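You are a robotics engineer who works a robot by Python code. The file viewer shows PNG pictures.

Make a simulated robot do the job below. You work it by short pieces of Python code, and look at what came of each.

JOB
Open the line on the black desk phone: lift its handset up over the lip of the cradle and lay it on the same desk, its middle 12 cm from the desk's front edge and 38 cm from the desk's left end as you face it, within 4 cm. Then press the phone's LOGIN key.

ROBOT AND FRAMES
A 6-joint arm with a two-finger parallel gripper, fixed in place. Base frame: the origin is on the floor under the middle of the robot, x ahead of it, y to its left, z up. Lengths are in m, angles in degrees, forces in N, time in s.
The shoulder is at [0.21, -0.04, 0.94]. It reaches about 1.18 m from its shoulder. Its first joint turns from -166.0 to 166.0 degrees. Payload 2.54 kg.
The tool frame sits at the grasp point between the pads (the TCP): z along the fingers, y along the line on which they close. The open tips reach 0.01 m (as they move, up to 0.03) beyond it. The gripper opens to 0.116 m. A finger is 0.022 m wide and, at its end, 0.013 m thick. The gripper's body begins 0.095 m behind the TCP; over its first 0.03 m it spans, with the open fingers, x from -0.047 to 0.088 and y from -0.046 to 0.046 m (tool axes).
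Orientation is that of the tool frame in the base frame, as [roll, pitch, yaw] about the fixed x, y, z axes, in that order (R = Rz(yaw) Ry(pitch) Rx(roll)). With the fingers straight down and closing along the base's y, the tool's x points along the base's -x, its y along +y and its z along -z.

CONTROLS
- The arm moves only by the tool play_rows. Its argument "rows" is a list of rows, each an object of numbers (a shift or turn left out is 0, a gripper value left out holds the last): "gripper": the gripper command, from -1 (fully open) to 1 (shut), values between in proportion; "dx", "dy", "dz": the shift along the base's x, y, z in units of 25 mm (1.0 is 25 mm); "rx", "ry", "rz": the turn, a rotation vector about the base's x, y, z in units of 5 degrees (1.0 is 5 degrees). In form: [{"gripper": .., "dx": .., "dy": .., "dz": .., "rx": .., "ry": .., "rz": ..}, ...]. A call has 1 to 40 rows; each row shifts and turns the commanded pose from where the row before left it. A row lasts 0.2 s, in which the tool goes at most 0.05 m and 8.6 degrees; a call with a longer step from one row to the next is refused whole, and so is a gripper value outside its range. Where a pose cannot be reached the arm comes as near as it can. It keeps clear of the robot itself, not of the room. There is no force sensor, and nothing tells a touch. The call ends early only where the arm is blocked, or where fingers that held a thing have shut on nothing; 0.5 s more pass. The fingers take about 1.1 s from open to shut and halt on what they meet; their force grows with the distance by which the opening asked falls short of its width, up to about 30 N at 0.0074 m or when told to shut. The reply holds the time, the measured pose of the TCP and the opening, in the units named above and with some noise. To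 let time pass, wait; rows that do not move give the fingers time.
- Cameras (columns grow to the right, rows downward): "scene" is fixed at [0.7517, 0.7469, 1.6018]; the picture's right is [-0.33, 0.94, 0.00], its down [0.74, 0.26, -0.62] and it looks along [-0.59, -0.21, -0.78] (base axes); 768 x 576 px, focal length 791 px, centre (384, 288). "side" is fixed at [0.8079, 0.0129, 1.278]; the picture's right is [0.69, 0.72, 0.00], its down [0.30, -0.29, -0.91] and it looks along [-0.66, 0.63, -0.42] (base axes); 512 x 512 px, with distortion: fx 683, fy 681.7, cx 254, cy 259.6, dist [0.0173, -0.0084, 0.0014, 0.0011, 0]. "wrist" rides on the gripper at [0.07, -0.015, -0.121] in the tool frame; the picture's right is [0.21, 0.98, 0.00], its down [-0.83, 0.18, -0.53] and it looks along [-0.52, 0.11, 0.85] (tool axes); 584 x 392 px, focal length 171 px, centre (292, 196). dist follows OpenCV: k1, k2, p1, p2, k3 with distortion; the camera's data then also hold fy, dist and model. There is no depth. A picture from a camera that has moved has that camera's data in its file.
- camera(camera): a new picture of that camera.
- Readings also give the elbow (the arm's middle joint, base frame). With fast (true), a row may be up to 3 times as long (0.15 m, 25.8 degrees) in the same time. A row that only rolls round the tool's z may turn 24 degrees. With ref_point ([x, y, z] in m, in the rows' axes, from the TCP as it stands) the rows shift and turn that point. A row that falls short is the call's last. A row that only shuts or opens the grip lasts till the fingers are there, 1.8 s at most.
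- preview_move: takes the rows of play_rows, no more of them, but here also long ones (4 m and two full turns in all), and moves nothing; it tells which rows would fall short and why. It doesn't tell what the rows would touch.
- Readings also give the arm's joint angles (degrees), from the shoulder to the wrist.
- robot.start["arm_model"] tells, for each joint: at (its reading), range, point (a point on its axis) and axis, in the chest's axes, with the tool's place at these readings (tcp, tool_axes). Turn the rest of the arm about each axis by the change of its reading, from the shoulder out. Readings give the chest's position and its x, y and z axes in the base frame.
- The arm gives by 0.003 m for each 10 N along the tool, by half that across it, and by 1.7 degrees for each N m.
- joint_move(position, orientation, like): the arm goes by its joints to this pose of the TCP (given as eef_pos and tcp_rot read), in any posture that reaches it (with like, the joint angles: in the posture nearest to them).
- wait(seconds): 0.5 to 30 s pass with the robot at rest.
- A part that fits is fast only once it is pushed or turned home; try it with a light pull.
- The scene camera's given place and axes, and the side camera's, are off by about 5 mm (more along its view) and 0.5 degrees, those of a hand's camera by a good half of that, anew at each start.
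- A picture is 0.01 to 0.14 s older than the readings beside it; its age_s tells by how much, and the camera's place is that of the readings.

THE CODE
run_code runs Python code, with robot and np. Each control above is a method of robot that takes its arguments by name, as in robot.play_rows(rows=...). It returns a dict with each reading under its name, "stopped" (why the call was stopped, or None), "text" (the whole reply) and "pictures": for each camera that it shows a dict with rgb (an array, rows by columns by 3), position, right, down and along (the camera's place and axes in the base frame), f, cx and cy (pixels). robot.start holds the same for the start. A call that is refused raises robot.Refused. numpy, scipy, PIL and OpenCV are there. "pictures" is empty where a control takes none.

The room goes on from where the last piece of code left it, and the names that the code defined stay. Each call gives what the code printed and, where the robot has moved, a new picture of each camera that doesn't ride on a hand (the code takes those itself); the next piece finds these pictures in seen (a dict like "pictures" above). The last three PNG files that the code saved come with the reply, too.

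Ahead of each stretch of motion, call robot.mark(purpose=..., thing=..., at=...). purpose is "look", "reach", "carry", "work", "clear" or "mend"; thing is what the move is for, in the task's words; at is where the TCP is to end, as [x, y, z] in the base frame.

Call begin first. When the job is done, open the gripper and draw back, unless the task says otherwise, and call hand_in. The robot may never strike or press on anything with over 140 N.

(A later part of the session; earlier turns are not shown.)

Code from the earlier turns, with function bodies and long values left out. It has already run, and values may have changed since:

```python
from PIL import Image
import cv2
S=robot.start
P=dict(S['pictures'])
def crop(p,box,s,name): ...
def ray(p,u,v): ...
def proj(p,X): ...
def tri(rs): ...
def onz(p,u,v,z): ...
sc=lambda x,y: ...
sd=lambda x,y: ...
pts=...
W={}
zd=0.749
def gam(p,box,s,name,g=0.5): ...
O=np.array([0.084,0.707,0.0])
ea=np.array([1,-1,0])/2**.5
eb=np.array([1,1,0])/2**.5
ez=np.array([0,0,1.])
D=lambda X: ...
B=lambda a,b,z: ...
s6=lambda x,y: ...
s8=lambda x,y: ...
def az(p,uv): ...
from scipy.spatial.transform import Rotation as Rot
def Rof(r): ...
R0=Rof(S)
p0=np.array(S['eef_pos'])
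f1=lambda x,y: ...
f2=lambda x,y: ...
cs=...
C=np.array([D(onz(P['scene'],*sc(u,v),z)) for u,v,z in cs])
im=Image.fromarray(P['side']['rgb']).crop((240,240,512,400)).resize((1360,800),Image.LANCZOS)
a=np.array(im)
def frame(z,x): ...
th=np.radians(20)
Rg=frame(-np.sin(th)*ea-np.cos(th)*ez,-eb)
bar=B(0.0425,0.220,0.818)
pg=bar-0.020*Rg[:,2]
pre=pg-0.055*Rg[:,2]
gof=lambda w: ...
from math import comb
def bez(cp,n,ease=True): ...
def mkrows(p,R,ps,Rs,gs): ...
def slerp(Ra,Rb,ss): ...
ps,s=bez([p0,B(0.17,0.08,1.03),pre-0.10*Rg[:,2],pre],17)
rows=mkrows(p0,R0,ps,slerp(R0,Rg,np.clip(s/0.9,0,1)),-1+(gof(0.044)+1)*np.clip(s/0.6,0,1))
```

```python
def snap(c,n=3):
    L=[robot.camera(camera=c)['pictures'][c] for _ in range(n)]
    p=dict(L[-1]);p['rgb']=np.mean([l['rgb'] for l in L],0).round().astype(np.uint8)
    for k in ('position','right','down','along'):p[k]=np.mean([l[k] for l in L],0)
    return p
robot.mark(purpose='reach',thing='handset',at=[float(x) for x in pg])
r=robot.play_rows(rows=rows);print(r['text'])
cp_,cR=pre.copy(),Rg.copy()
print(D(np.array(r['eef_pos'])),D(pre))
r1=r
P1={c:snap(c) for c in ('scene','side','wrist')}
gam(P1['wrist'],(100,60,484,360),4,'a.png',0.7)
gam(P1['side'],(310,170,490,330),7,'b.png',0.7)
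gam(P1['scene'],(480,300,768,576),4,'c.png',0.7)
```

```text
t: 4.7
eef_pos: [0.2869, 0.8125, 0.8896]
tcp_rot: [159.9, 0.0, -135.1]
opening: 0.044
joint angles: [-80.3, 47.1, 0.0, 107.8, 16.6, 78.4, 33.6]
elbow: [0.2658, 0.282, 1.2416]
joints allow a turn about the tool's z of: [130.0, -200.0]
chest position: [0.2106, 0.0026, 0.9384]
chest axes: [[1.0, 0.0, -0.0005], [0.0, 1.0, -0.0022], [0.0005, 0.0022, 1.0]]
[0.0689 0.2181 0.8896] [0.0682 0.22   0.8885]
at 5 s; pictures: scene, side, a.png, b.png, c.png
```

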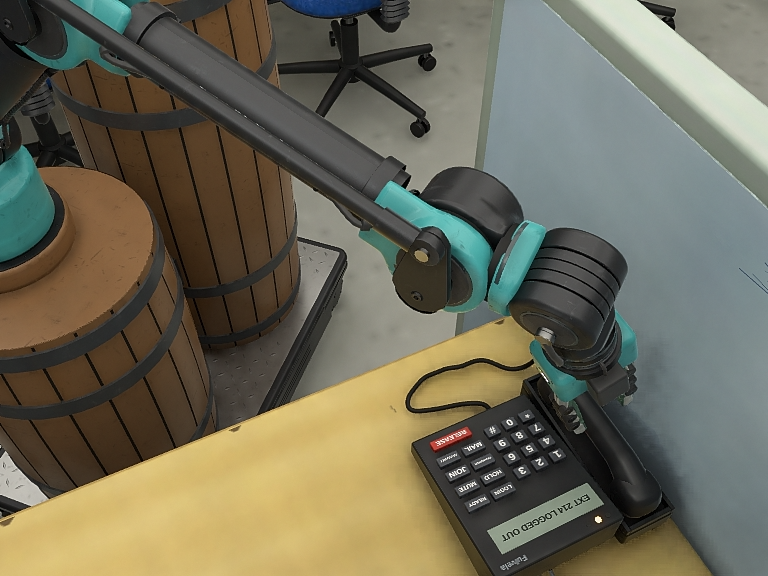

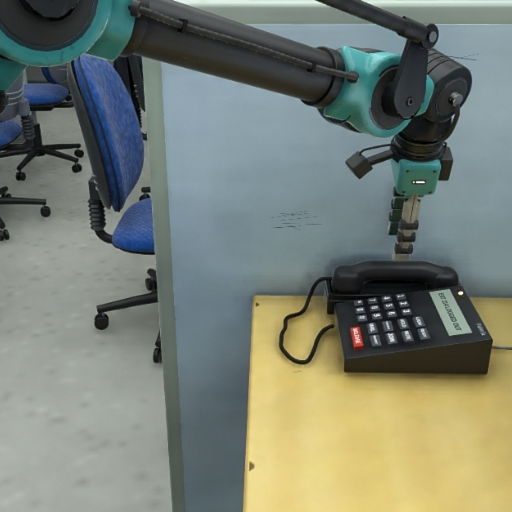

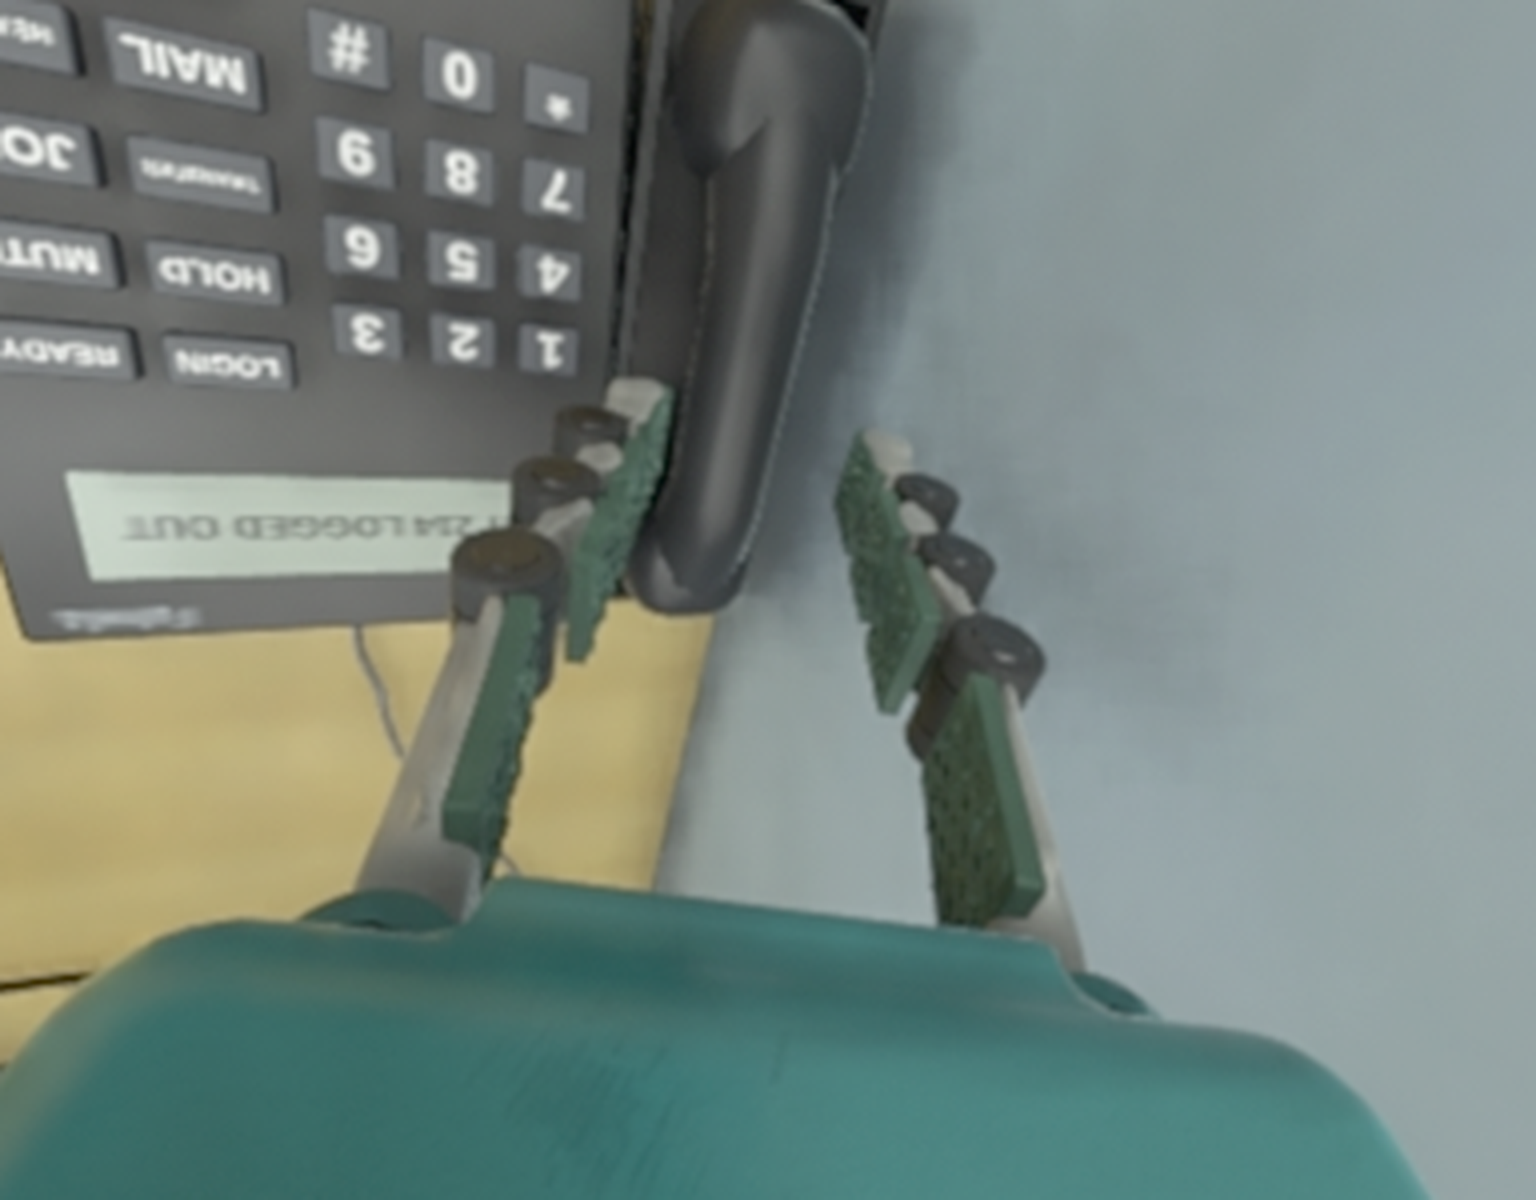

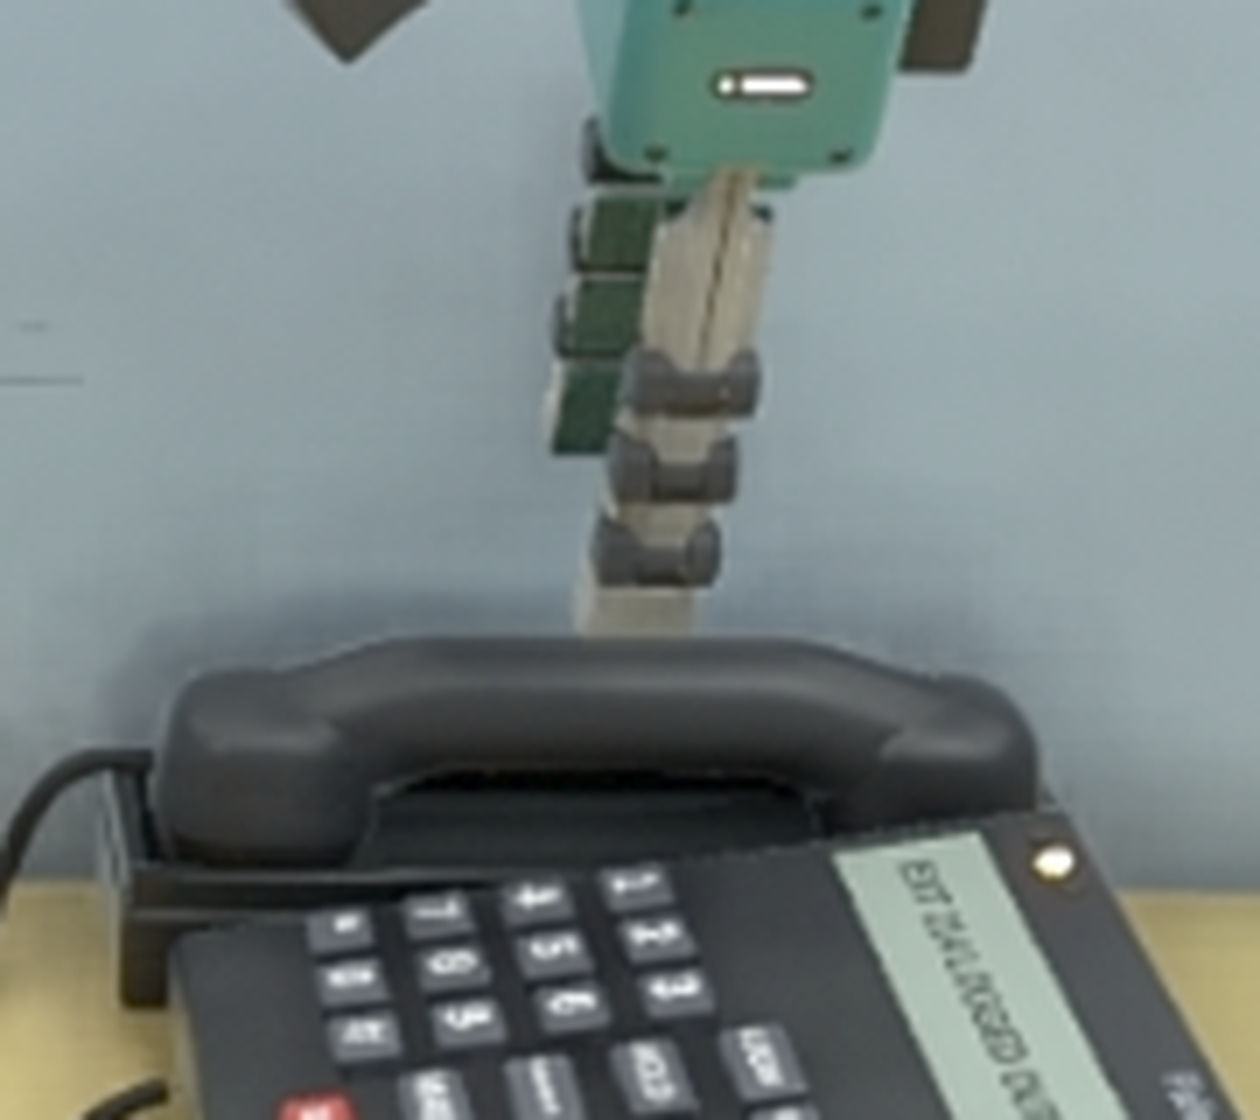

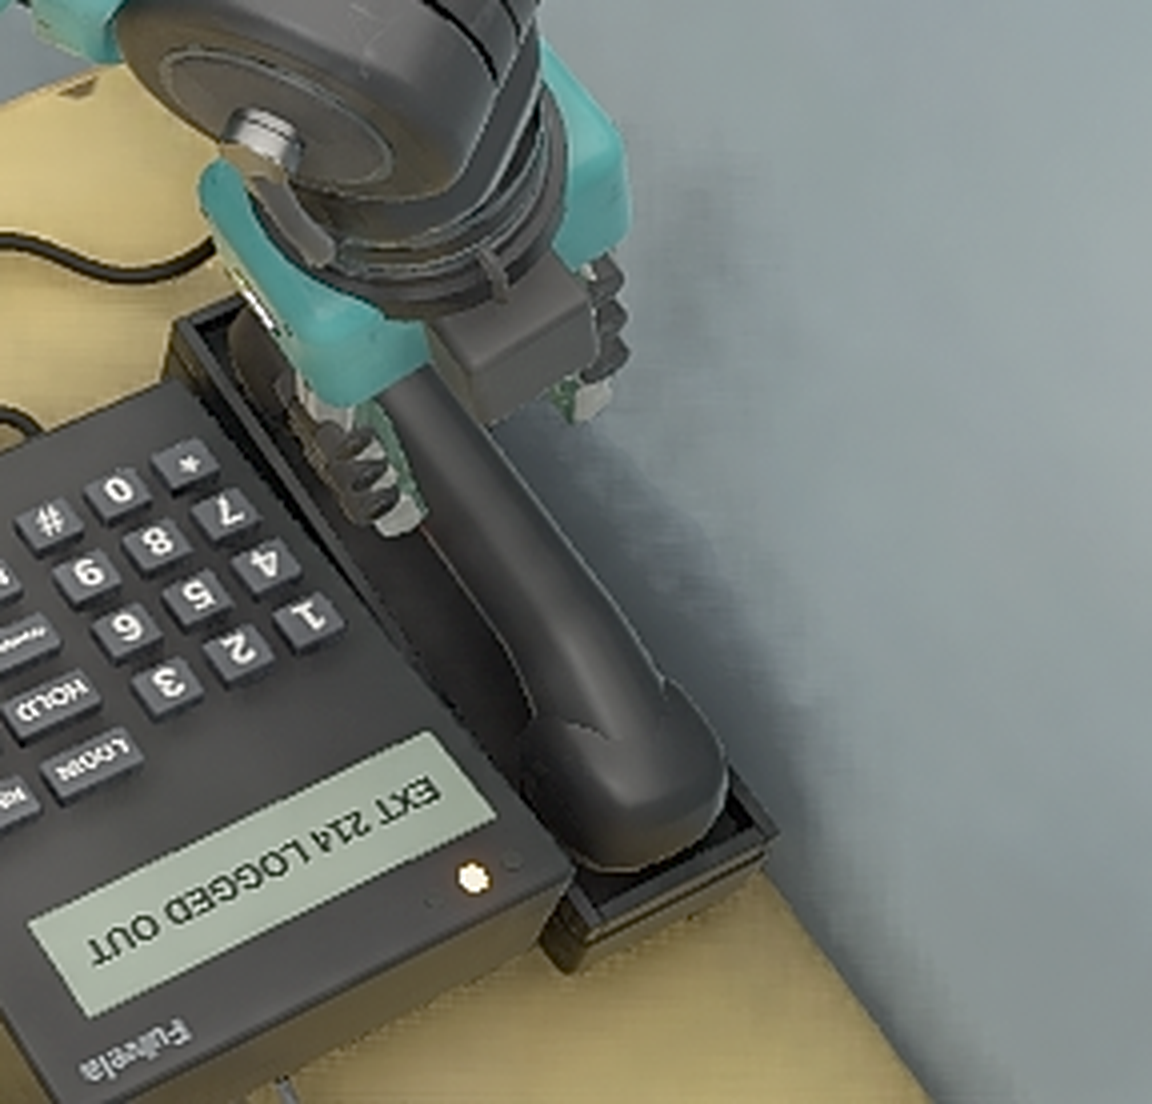

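```python
w4=lambda x,y:(100+x/4,60+y/4); s7=lambda x,y:(310+x/7,170+y/7); c4=lambda x,y:(480+x/4,300+y/4)
wp={'LOGIN':(228,362),'1':(549,350),'3':(367,333),'#':(348,50),'star':(557,100),'dispBR':(66,471),'dispTR':(92,580)}
for k,uv in wp.items():
    print(k,proj(P1['wrist'],W[k])-np.array(w4(*uv)), D(tri([ray(P1['wrist'],*w4(*uv)),ray(P['side'],*sd(*pts[k][1])),ray(P['scene'],*sc(*pts[k][0]))])[0]))
rs=[robot.camera(camera='side') for _ in range(1)]
print(rs[0].keys())
p1=np.array(r1['eef_pos']);R1=Rof(r1)
def overlay(p,box,s,name,Xs,g=0.7):
    a=(255*(p['rgb']/255.)**g).astype(np.uint8)
    im=Image.fromarray(a).crop(box);a=np.array(im.resize((int(im.width*s),int(im.height*s)),Image.LANCZOS))
    for X in Xs:
        u,v=proj(p,X);cv2.circle(a,(int((u-box[0])*s),int((v-box[1])*s)),3,(255,0,0),-1)
    Image.fromarray(a).save(name)
T=[p1+R1@np.array([x,y,0.03]) for x in(-.011,.011) for y in(-.035,-.022,.022,.035)]
overlay(P1['wrist'],(220,120,360,240),9,'a.png',T+[bar+eb*t for t in(-.04,-.02,0,.02,.04)])
overlay(P1['side'],(375,205,430,275),16,'b.png',T)
overlay(P1['scene'],(550,370,650,445),12,'c.png',T)
```

```text
LOGIN [9.371  5.7729] [0.1757 0.2293 0.804 ]
1 [7.7403 4.5035] [0.1001 0.2187 0.8026]
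3 [8.2875 5.4976] [0.1454 0.219  0.8029]
# [11.4381  5.2208] [0.1451 0.1573 0.7927]
star [9.1039 6.0088] [0.1003 0.1584 0.7926]
dispBR [8.734  5.6892] [0.2136 0.261  0.804 ]
dispTR [8.7639 4.6813] [0.2137 0.2908 0.8091]
dict_keys(['stopped', 'text', 'taken', 'pictures'])
at 5 s; pictures: a.png, b.png, c.png
```

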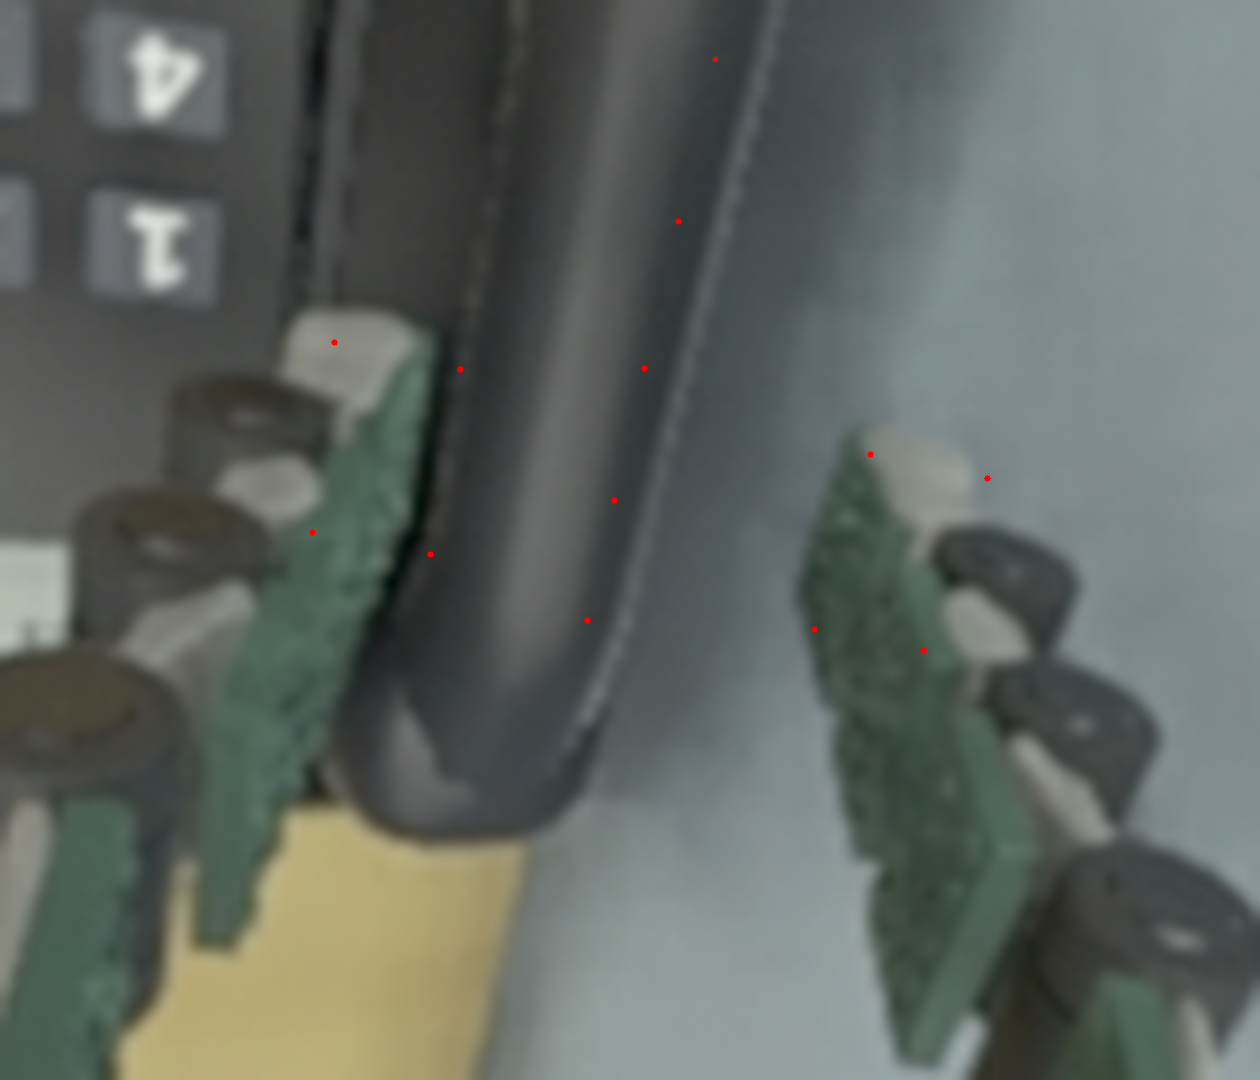

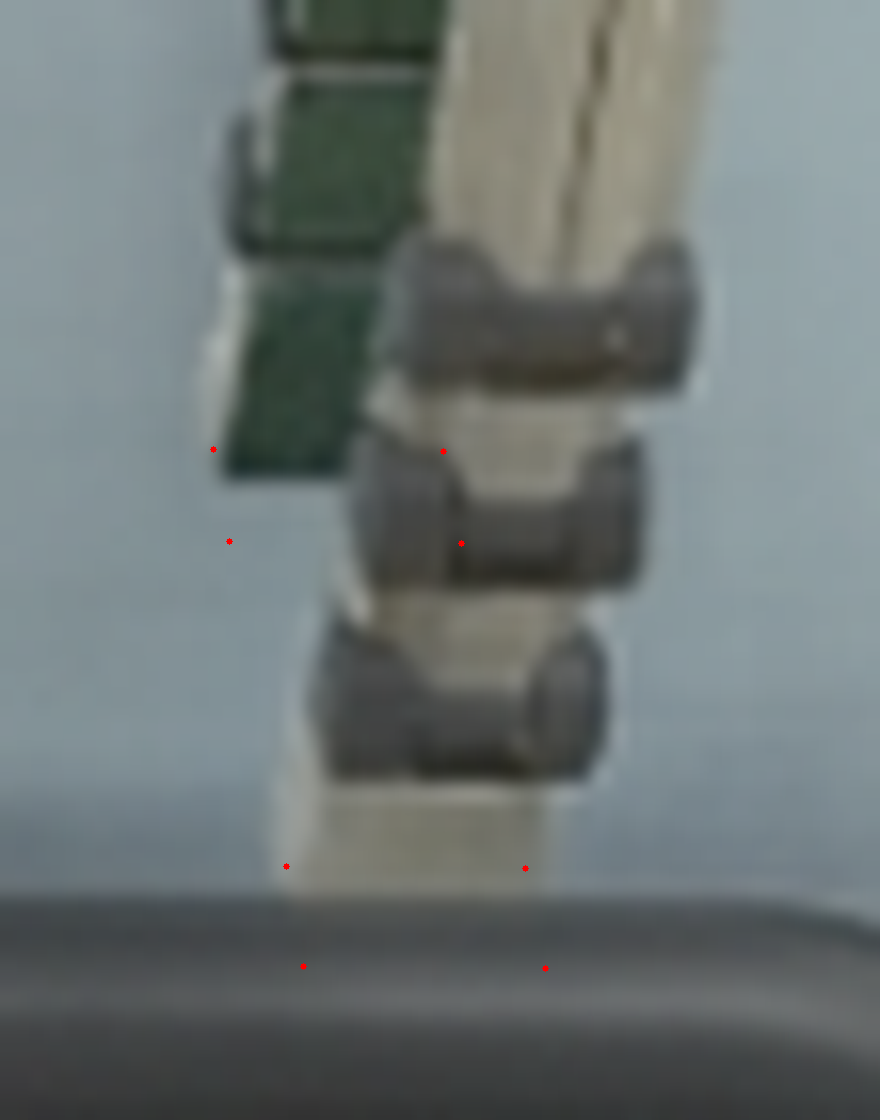

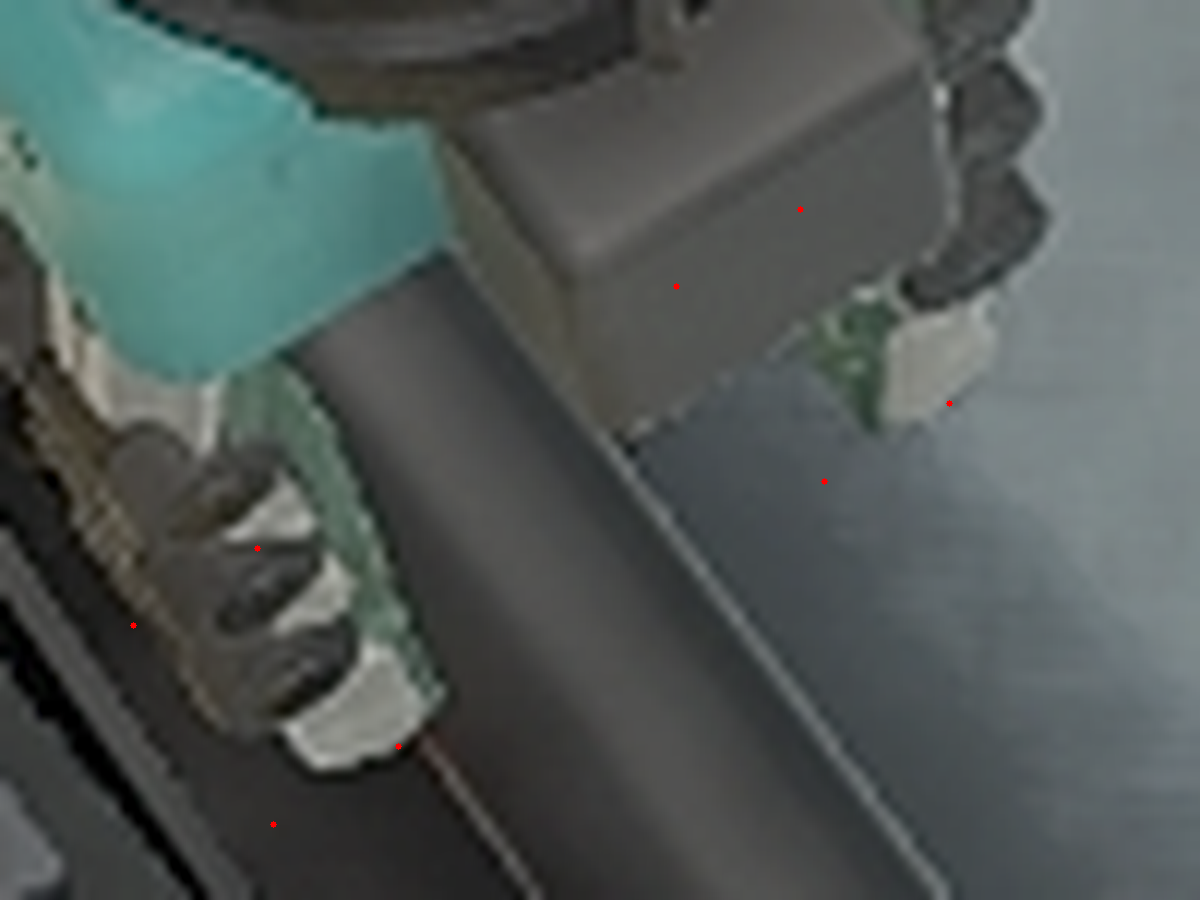

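```python
from scipy.optimize import least_squares
def adj(p,x):
    A=np.column_stack([p['right'],p['down'],p['along']]);A2=A@Rot.from_rotvec(x[3:6]).as_matrix()
    q=dict(p);q['position']=p['position']+A@x[:3];q['right'],q['down'],q['along']=A2.T;return q
w9=lambda x,y:(220+x/9,120+y/9); s16=lambda x,y:(375+x/16,205+y/16); c12=lambda x,y:(550+x/12,370+y/12)
# finger obs: cam, picture, pose, (sx,y,which L), uv, sigma
FO=[('wrist',P1,p1,R1,(1,-.022,1),w9(436,332),.6),('wrist',P1,p1,R1,(1,.022,1),w9(851,425),.6),('wrist',P1,p1,R1,(-1,.022,1),w9(797,590),.8),
('side',P1,p1,R1,(1,.022,1),s16(222,478),.6),('scene',P1,p1,R1,(-1,.022,1),c12(868,432),.6),('scene',P1,p1,R1,(-1,-.022,1),c12(446,692),.6),
('scene',P,p0,R0,(-1,-.058,0),f1(253,485),1),('scene',P,p0,R0,(1,-.058,0),f1(300,420),1),('side',P,p0,R0,(1,.058,0),f2(531,965),1),('side',P,p0,R0,(-1,.058,0),f2(582,988),1),
('wrist',P,p0,R0,(1,-.058,0),(220.5,157.5),1.2),('wrist',P,p0,R0,(1,.058,0),(356.5,184.5),1.2),('wrist',P,p0,R0,(-1,.058,0),(347.5,204),1.2)]
names=list(pts)
PO=[]
for k in names:
    sg=0.6 if k in('LOGIN','1','3','#','led','READY','chip','release') else 1.0
    PO+= [('scene',P,k,sc(*pts[k][0]),sg),('side',P,k,sd(*pts[k][1]),sg)]
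    if k in wp: PO.append(('wrist',P1,k,w4(*wp[k]),sg))
ci={'scene':0,'side':1,'wrist':2}
sig=np.r_[[.004,.004,.008]+[np.radians(.4)]*3,[.004,.004,.008]+[np.radians(.4)]*3,[.002,.002,.004]+[np.radians(.25)]*3]
def res(x):
    r=list(x[:18]/sig);hw,L0,L1=x[18:21]
    r+=[(hw-.0105)/.001,(L0-.01)/.002,(L1-.03)/.002]
    for c,PP,p,R,(sx,y,l),uv,s_ in FO:
        r+=list((proj(adj(PP[c],x[6*ci[c]:6*ci[c]+6]),p+R@np.array([sx*hw,y,(L0,L1)[l]]))-uv)/s_)
    for c,PP,k,uv,s_ in PO:
        i=21+3*names.index(k);r+=list((proj(adj(PP[c],x[6*ci[c]:6*ci[c]+6]),x[i:i+3])-uv)/s_)
    return np.array(r)
x0=np.r_[np.zeros(18),.0105,.01,.03,np.concatenate([W[k] for k in names])]
so=least_squares(res,x0,x_scale=0.001);xs=so.x
print(so.cost,len(so.fun)-len(xs));print(xs[:18].reshape(3,6),xs[18:21]);print(np.round(so.fun[:47],1))
W2={k:xs[21+3*i:24+3*i] for i,k in enumerate(names)}
for k in names:print(k,D(W2[k]),D(W2[k])-D(W[k]))
A=lambda PP,c:adj(PP[c],xs[6*ci[c]:6*ci[c]+6])
# bar circle from tangents
TL=[(A(P,'scene'),s6(535,580)),(A(P,'scene'),s6(690,515)),(A(P,'side'),s8(690,128)),(A(P,'side'),s8(690,280)),(A(P1,'wrist'),w9(478,300)),(A(P1,'wrist'),w9(698,330))]
def rb(x):
    o=[]
    for p,uv in TL:
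        oo,d=az(p,uv);n=np.array([d[2],-d[0]]);n/=np.linalg.norm(n)
        o.append(abs(n@(x[:2]-oo[[0,2]]))-np.hypot(x[2]*n[0],x[3]*n[1]))
    return np.array(o)*1000
sb=least_squares(rb,[.048,.816,.015,.015]);print(sb.x,sb.fun)
zd2=np.mean([W2[k][2] for k in('corner','chip','scr')]);print(zd2)
for p,uv in [(A(P1,'wrist'),w4(714,620)),(A(P1,'wrist'),w4(652,885)),(A(P,'scene'),(1113/2,727/2)),(A(P,'scene'),(1345/2,1038/2))]:print(D(onz(p,*uv,zd2)))
for a,b in [((1128/2,565/2),(740/2.5,548/2.5)),((1478/2,537/2),(1078/2.5,184/2.5))]:
    X,e=tri([ray(A(P,'scene'),*a),ray(A(P,'side'),*b)]);print(D(X),e)
```

```text
9.568519487182689 58
[[-0.0021  0.0018 -0.0044 -0.0022 -0.0039  0.001 ]
 [ 0.0011  0.0007  0.0049 -0.0053  0.0009  0.0033]
 [ 0.0021  0.0025  0.0012 -0.0035  0.0024 -0.0016]] [0.0104 0.0098 0.0313]
[-0.5  0.4 -0.5 -0.3 -0.6  0.1  0.3  0.2  0.6 -0.8  0.1  0.5  1.1  1.3
  0.3 -0.8  0.6 -0.4 -0.1 -0.1  0.6 -0.1  1.  -0.9 -0.1 -0.5  0.2 -0.1
 -0.1  0.3 -0.1  0.2  0.3  0.1 -0.1 -0.1  0.6 -0.2 -0.1  0.3 -0.5  0.2
 -1.1  1.3 -0.3  1.  -0.5]
corner [0.0057 0.001  0.7442] [ 0.007   0.0016 -0.003 ]
led [0.1075 0.3056 0.8058] [ 0.0043  0.0005 -0.0057]
LOGIN [0.1777 0.2316 0.7981] [ 0.0055  0.0003 -0.0044]
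READY [0.2094 0.232  0.7983] [ 0.0056  0.0004 -0.0039]
release [0.1934 0.1457 0.7823] [ 0.0063  0.0007 -0.0029]
1 [0.1005 0.2209 0.7962] [ 0.0052  0.0006 -0.0047]
star [0.1004 0.1595 0.7851] [ 0.0058  0.0003 -0.0043]
# [0.1463 0.1588 0.7857] [ 0.0064  0.0011 -0.0031]
3 [0.1466 0.2212 0.7965] [ 0.0051  0.0004 -0.0048]
dispTL [0.0915 0.2946 0.8038] [ 0.0043  0.0006 -0.0057]
dispBL [0.0902 0.2646 0.7976] [ 0.0046  0.0004 -0.0053]
dispBR [0.216  0.2634 0.7989] [ 0.0051  0.0002 -0.0045]
dispTR [0.216  0.2935 0.8045] [ 0.0054  0.0004 -0.004 ]
bodyFR [0.2336 0.1264 0.7712] [ 0.0067  0.0008 -0.0023]
bodyBL [0.0822 0.3144 0.8048] [ 0.004   0.0006 -0.0059]
cradleFR [0.0766 0.1162 0.784 ] [ 0.006   0.0008 -0.0037]
chip [0.0416 0.0077 0.7475] [ 0.0071  0.0015 -0.0027]
scr [0.2277 0.0644 0.7476] [ 0.0072  0.0012 -0.0014]
[0.0461 0.8116 0.0151 0.0146] [ 0.315  -0.0383  0.0109 -0.0516 -0.2712  0.0351]
0.7464255261009766
[0.0072 0.373  0.7464]
[0.0082 0.616  0.7464]
[0.0087 0.0953 0.7464]
[0.0068 0.3265 0.7464]
[0.0066 0.0677 0.8804] [np.float64(4.534504527706334e-06), np.float64(4.5345045275671355e-06)]
[0.005  0.2528 1.1031] [np.float64(0.0007538021310763831), np.float64(0.0007538021310764154)]
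at 5 s; pictures: none, as the robot has not moved
```

```python
bar=B(0.0468,0.2205,0.8116)
pg=bar-0.021*Rg[:,2]
ps,s=bez([p1,pg],6)
rows=mkrows(p1,Rg,ps,[Rg]*6,[gof(0.0408)]*6)
robot.mark(purpose='reach',thing='handset',at=[float(x) for x in pg])
r2=robot.play_rows(rows=rows);print(r2['text'])
p2=np.array(r2['eef_pos']);print(D(p2),D(pg))
P2={c:snap(c) for c in ('scene','side','wrist')}
gam(P2['wrist'],(160,40,424,260),5,'a.png',0.6)
gam(P2['side'],(310,190,490,330),7,'b.png',0.6)
gam(P2['scene'],(500,340,700,560),5,'c.png',0.6)
```

```text
t: 6.2
eef_pos: [0.2774, 0.8243, 0.8305]
tcp_rot: [159.9, -0.1, -135.1]
opening: 0.0409
joint angles: [-81.0, 51.6, 0.0, 112.9, 16.5, 78.3, 34.4]
elbow: [0.2651, 0.3045, 1.2142]
joints allow a turn about the tool's z of: [130.0, -200.0]
chest position: [0.2106, 0.0027, 0.9384]
chest axes: [[1.0, 0.0, -0.0005], [0.0, 1.0, -0.0022], [0.0005, 0.0022, 1.0]]
[0.0538 0.2197 0.8305] [0.054  0.2205 0.8313]
at 6 s; pictures: scene, side, a.png, b.png, c.png
```

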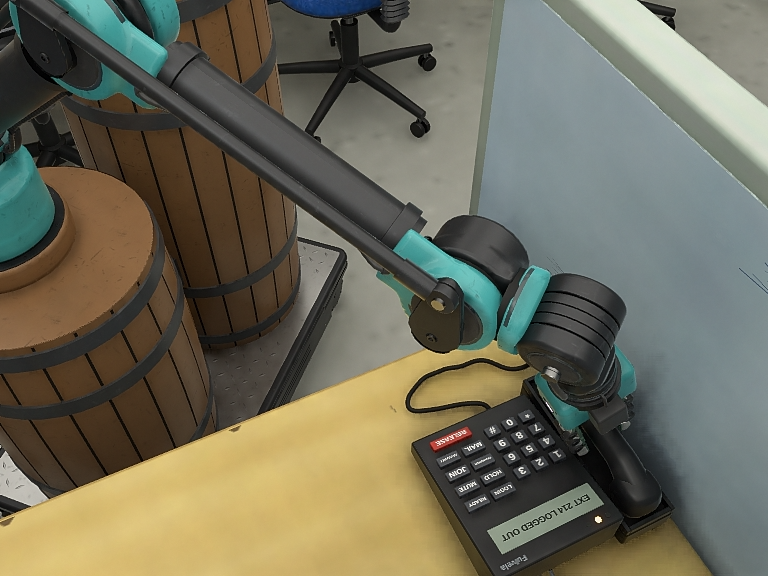

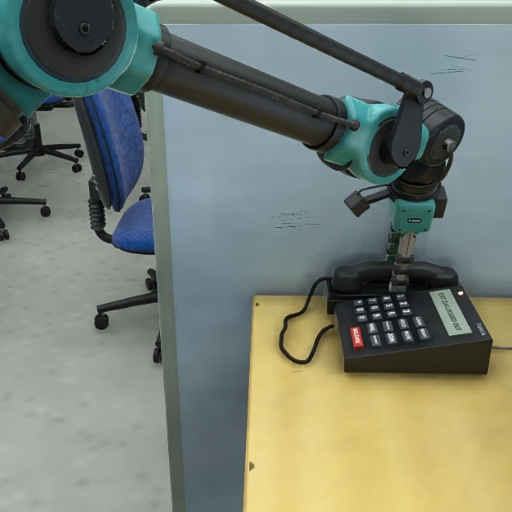

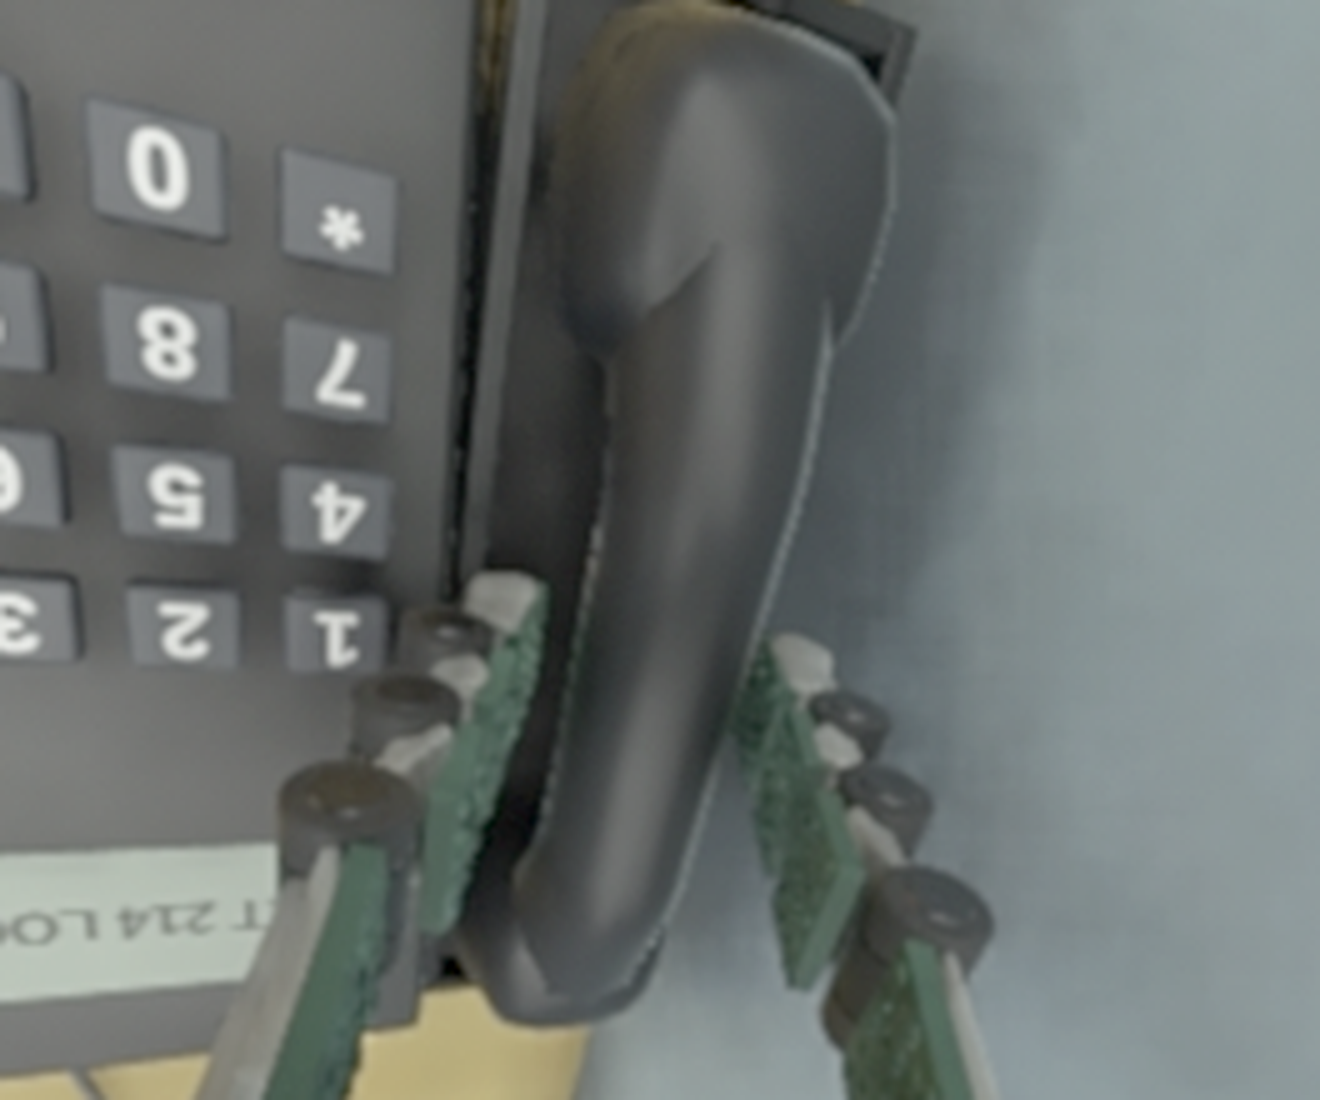

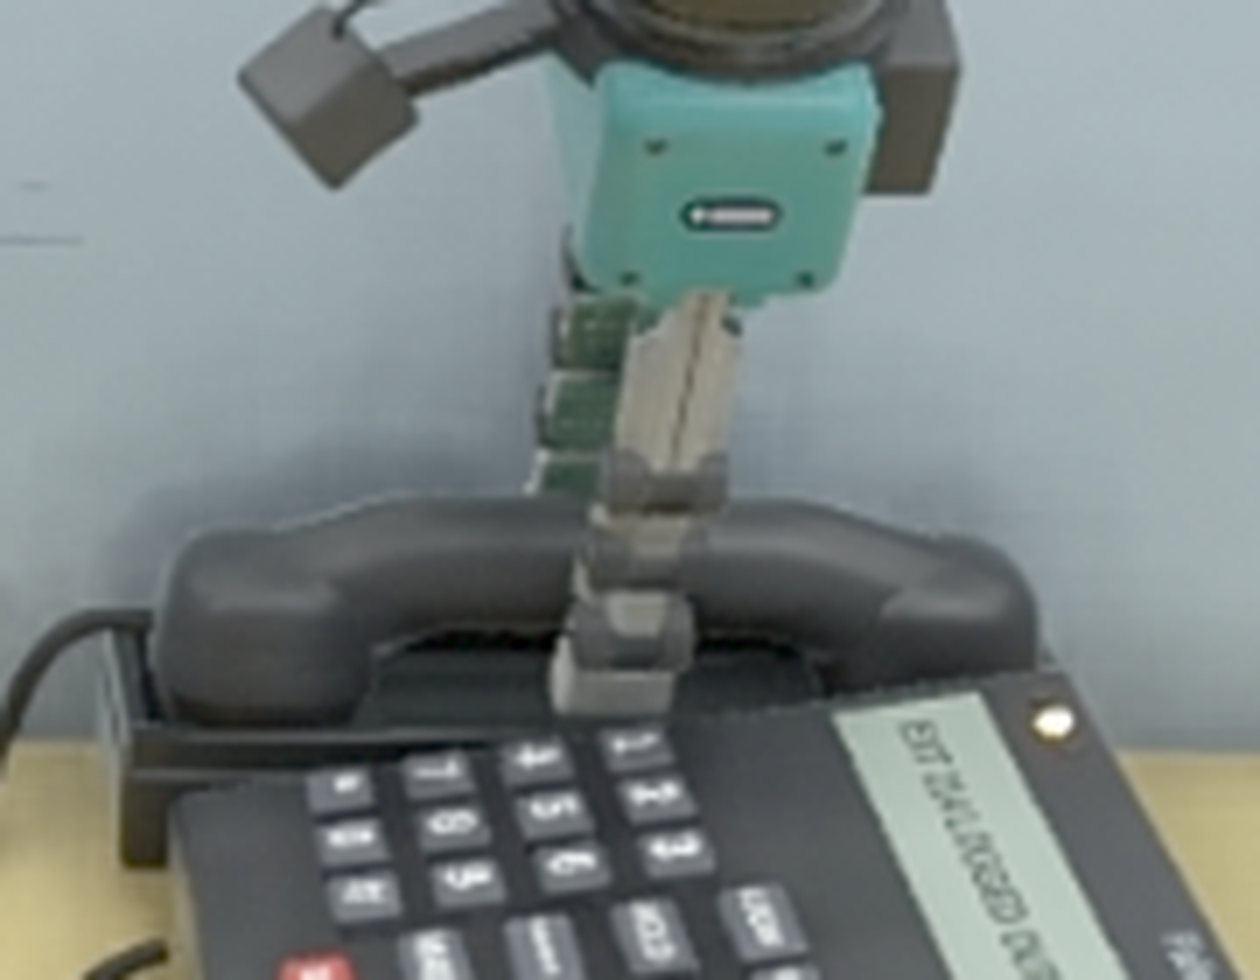

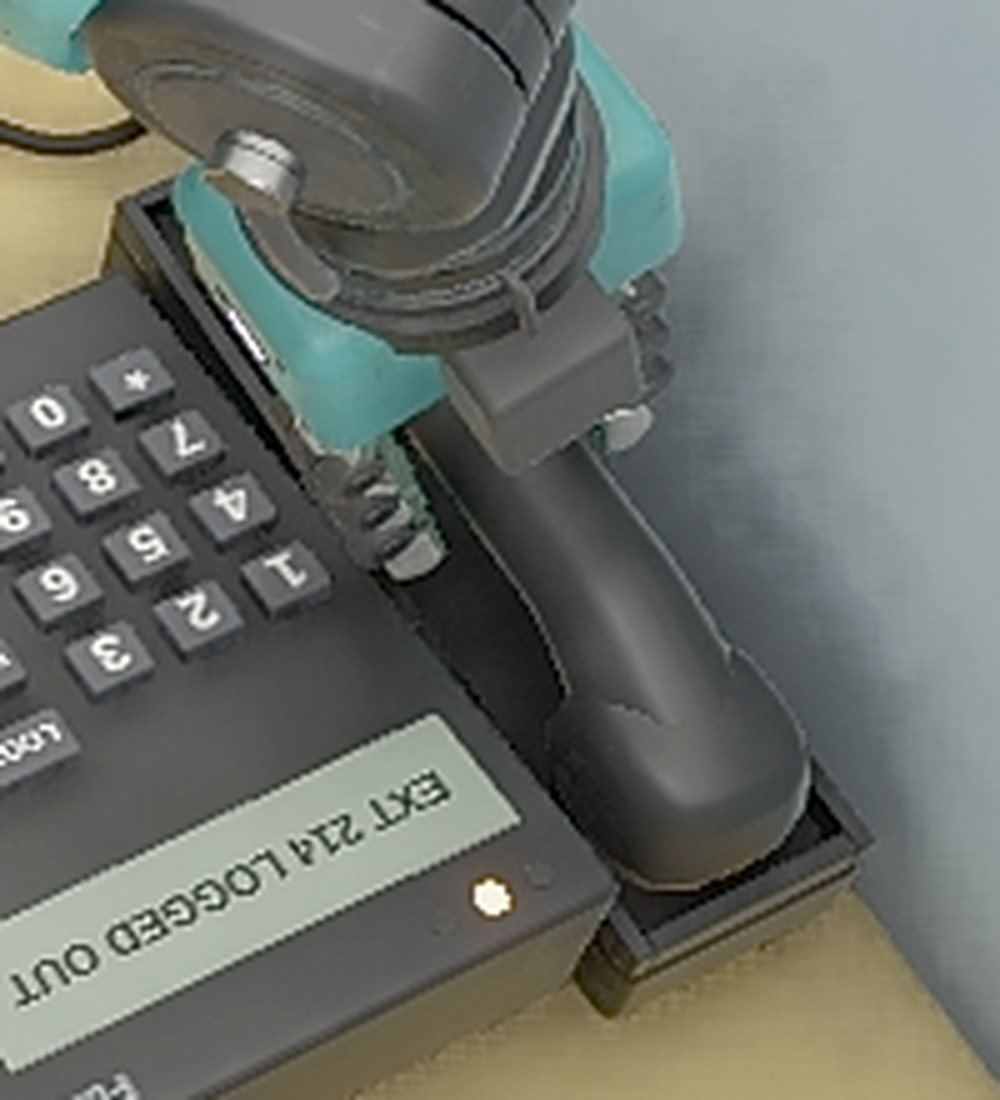

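```python
r=robot.play_rows(rows=[dict(gripper=1)]);print(r['text'])
assert 0.022<r['opening']<0.034
lift=pg+0.062*ez+0.006*ea
goal=B(0.387,0.121,0.805)
robot.mark(purpose='carry',thing='handset',at=[float(x) for x in goal])
ps,s=bez([pg,pg+0.03*ez,pg+0.05*ez,lift],5)
r3=robot.play_rows(rows=mkrows(pg,Rg,ps,[Rg]*5,[1]*5));print(r3['text'])
p3=np.array(r3['eef_pos']);print(D(p3),D(lift))
P3={c:snap(c) for c in ('scene','side','wrist')}
gam(P3['wrist'],(0,0,584,392),2.5,'a.png',0.6)
gam(P3['side'],(310,190,490,330),7,'b.png',0.6)
gam(P3['scene'],(500,300,720,560),5,'c.png',0.6)
```

```text
t: 7.2
eef_pos: [0.2773, 0.824, 0.8305]
tcp_rot: [160.1, -0.1, -135.2]
opening: 0.0363
joint angles: [-81.0, 51.6, 0.0, 112.8, 16.5, 78.4, 34.4]
elbow: [0.265, 0.3015, 1.2181]
joints allow a turn about the tool's z of: [130.0, -200.0]
chest position: [0.2106, 0.0026, 0.9384]
chest axes: [[1.0, 0.0, -0.0005], [0.0, 1.0, -0.0022], [0.0005, 0.0022, 1.0]]
Traceback (most recent call last):
  File "code11", line 3, in <module>
    assert 0.022<r['opening']<0.034
           ^^^^^^^^^^^^^^^^^^^^^^^^
AssertionError
at 7 s; pictures: scene, side
```

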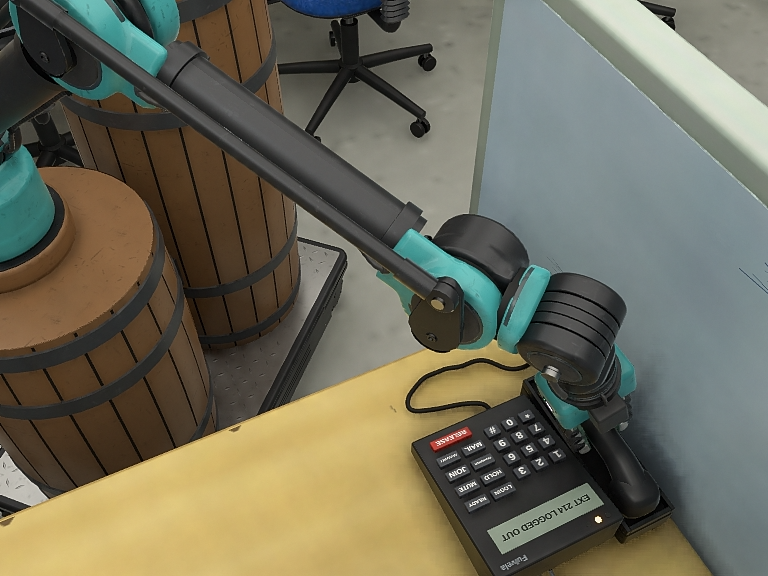

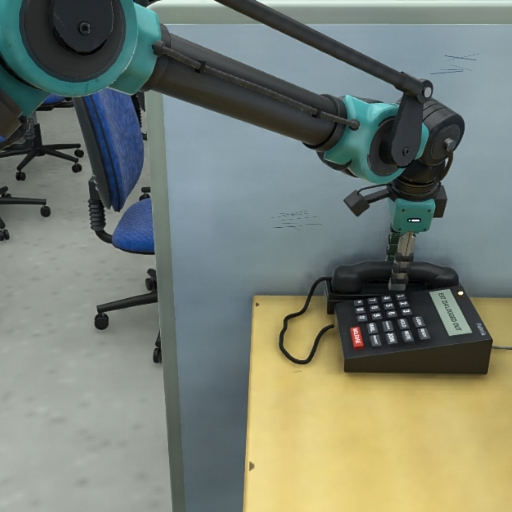

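```python
P2b={c:snap(c) for c in ('scene','side','wrist')}
gam(P2b['wrist'],(160,40,424,260),5,'a.png',0.6)
gam(P2b['side'],(310,190,490,330),7,'b.png',0.6)
gam(P2b['scene'],(500,340,700,560),5,'c.png',0.6)
```

```text
at 7 s; pictures: a.png, b.png, c.png
```

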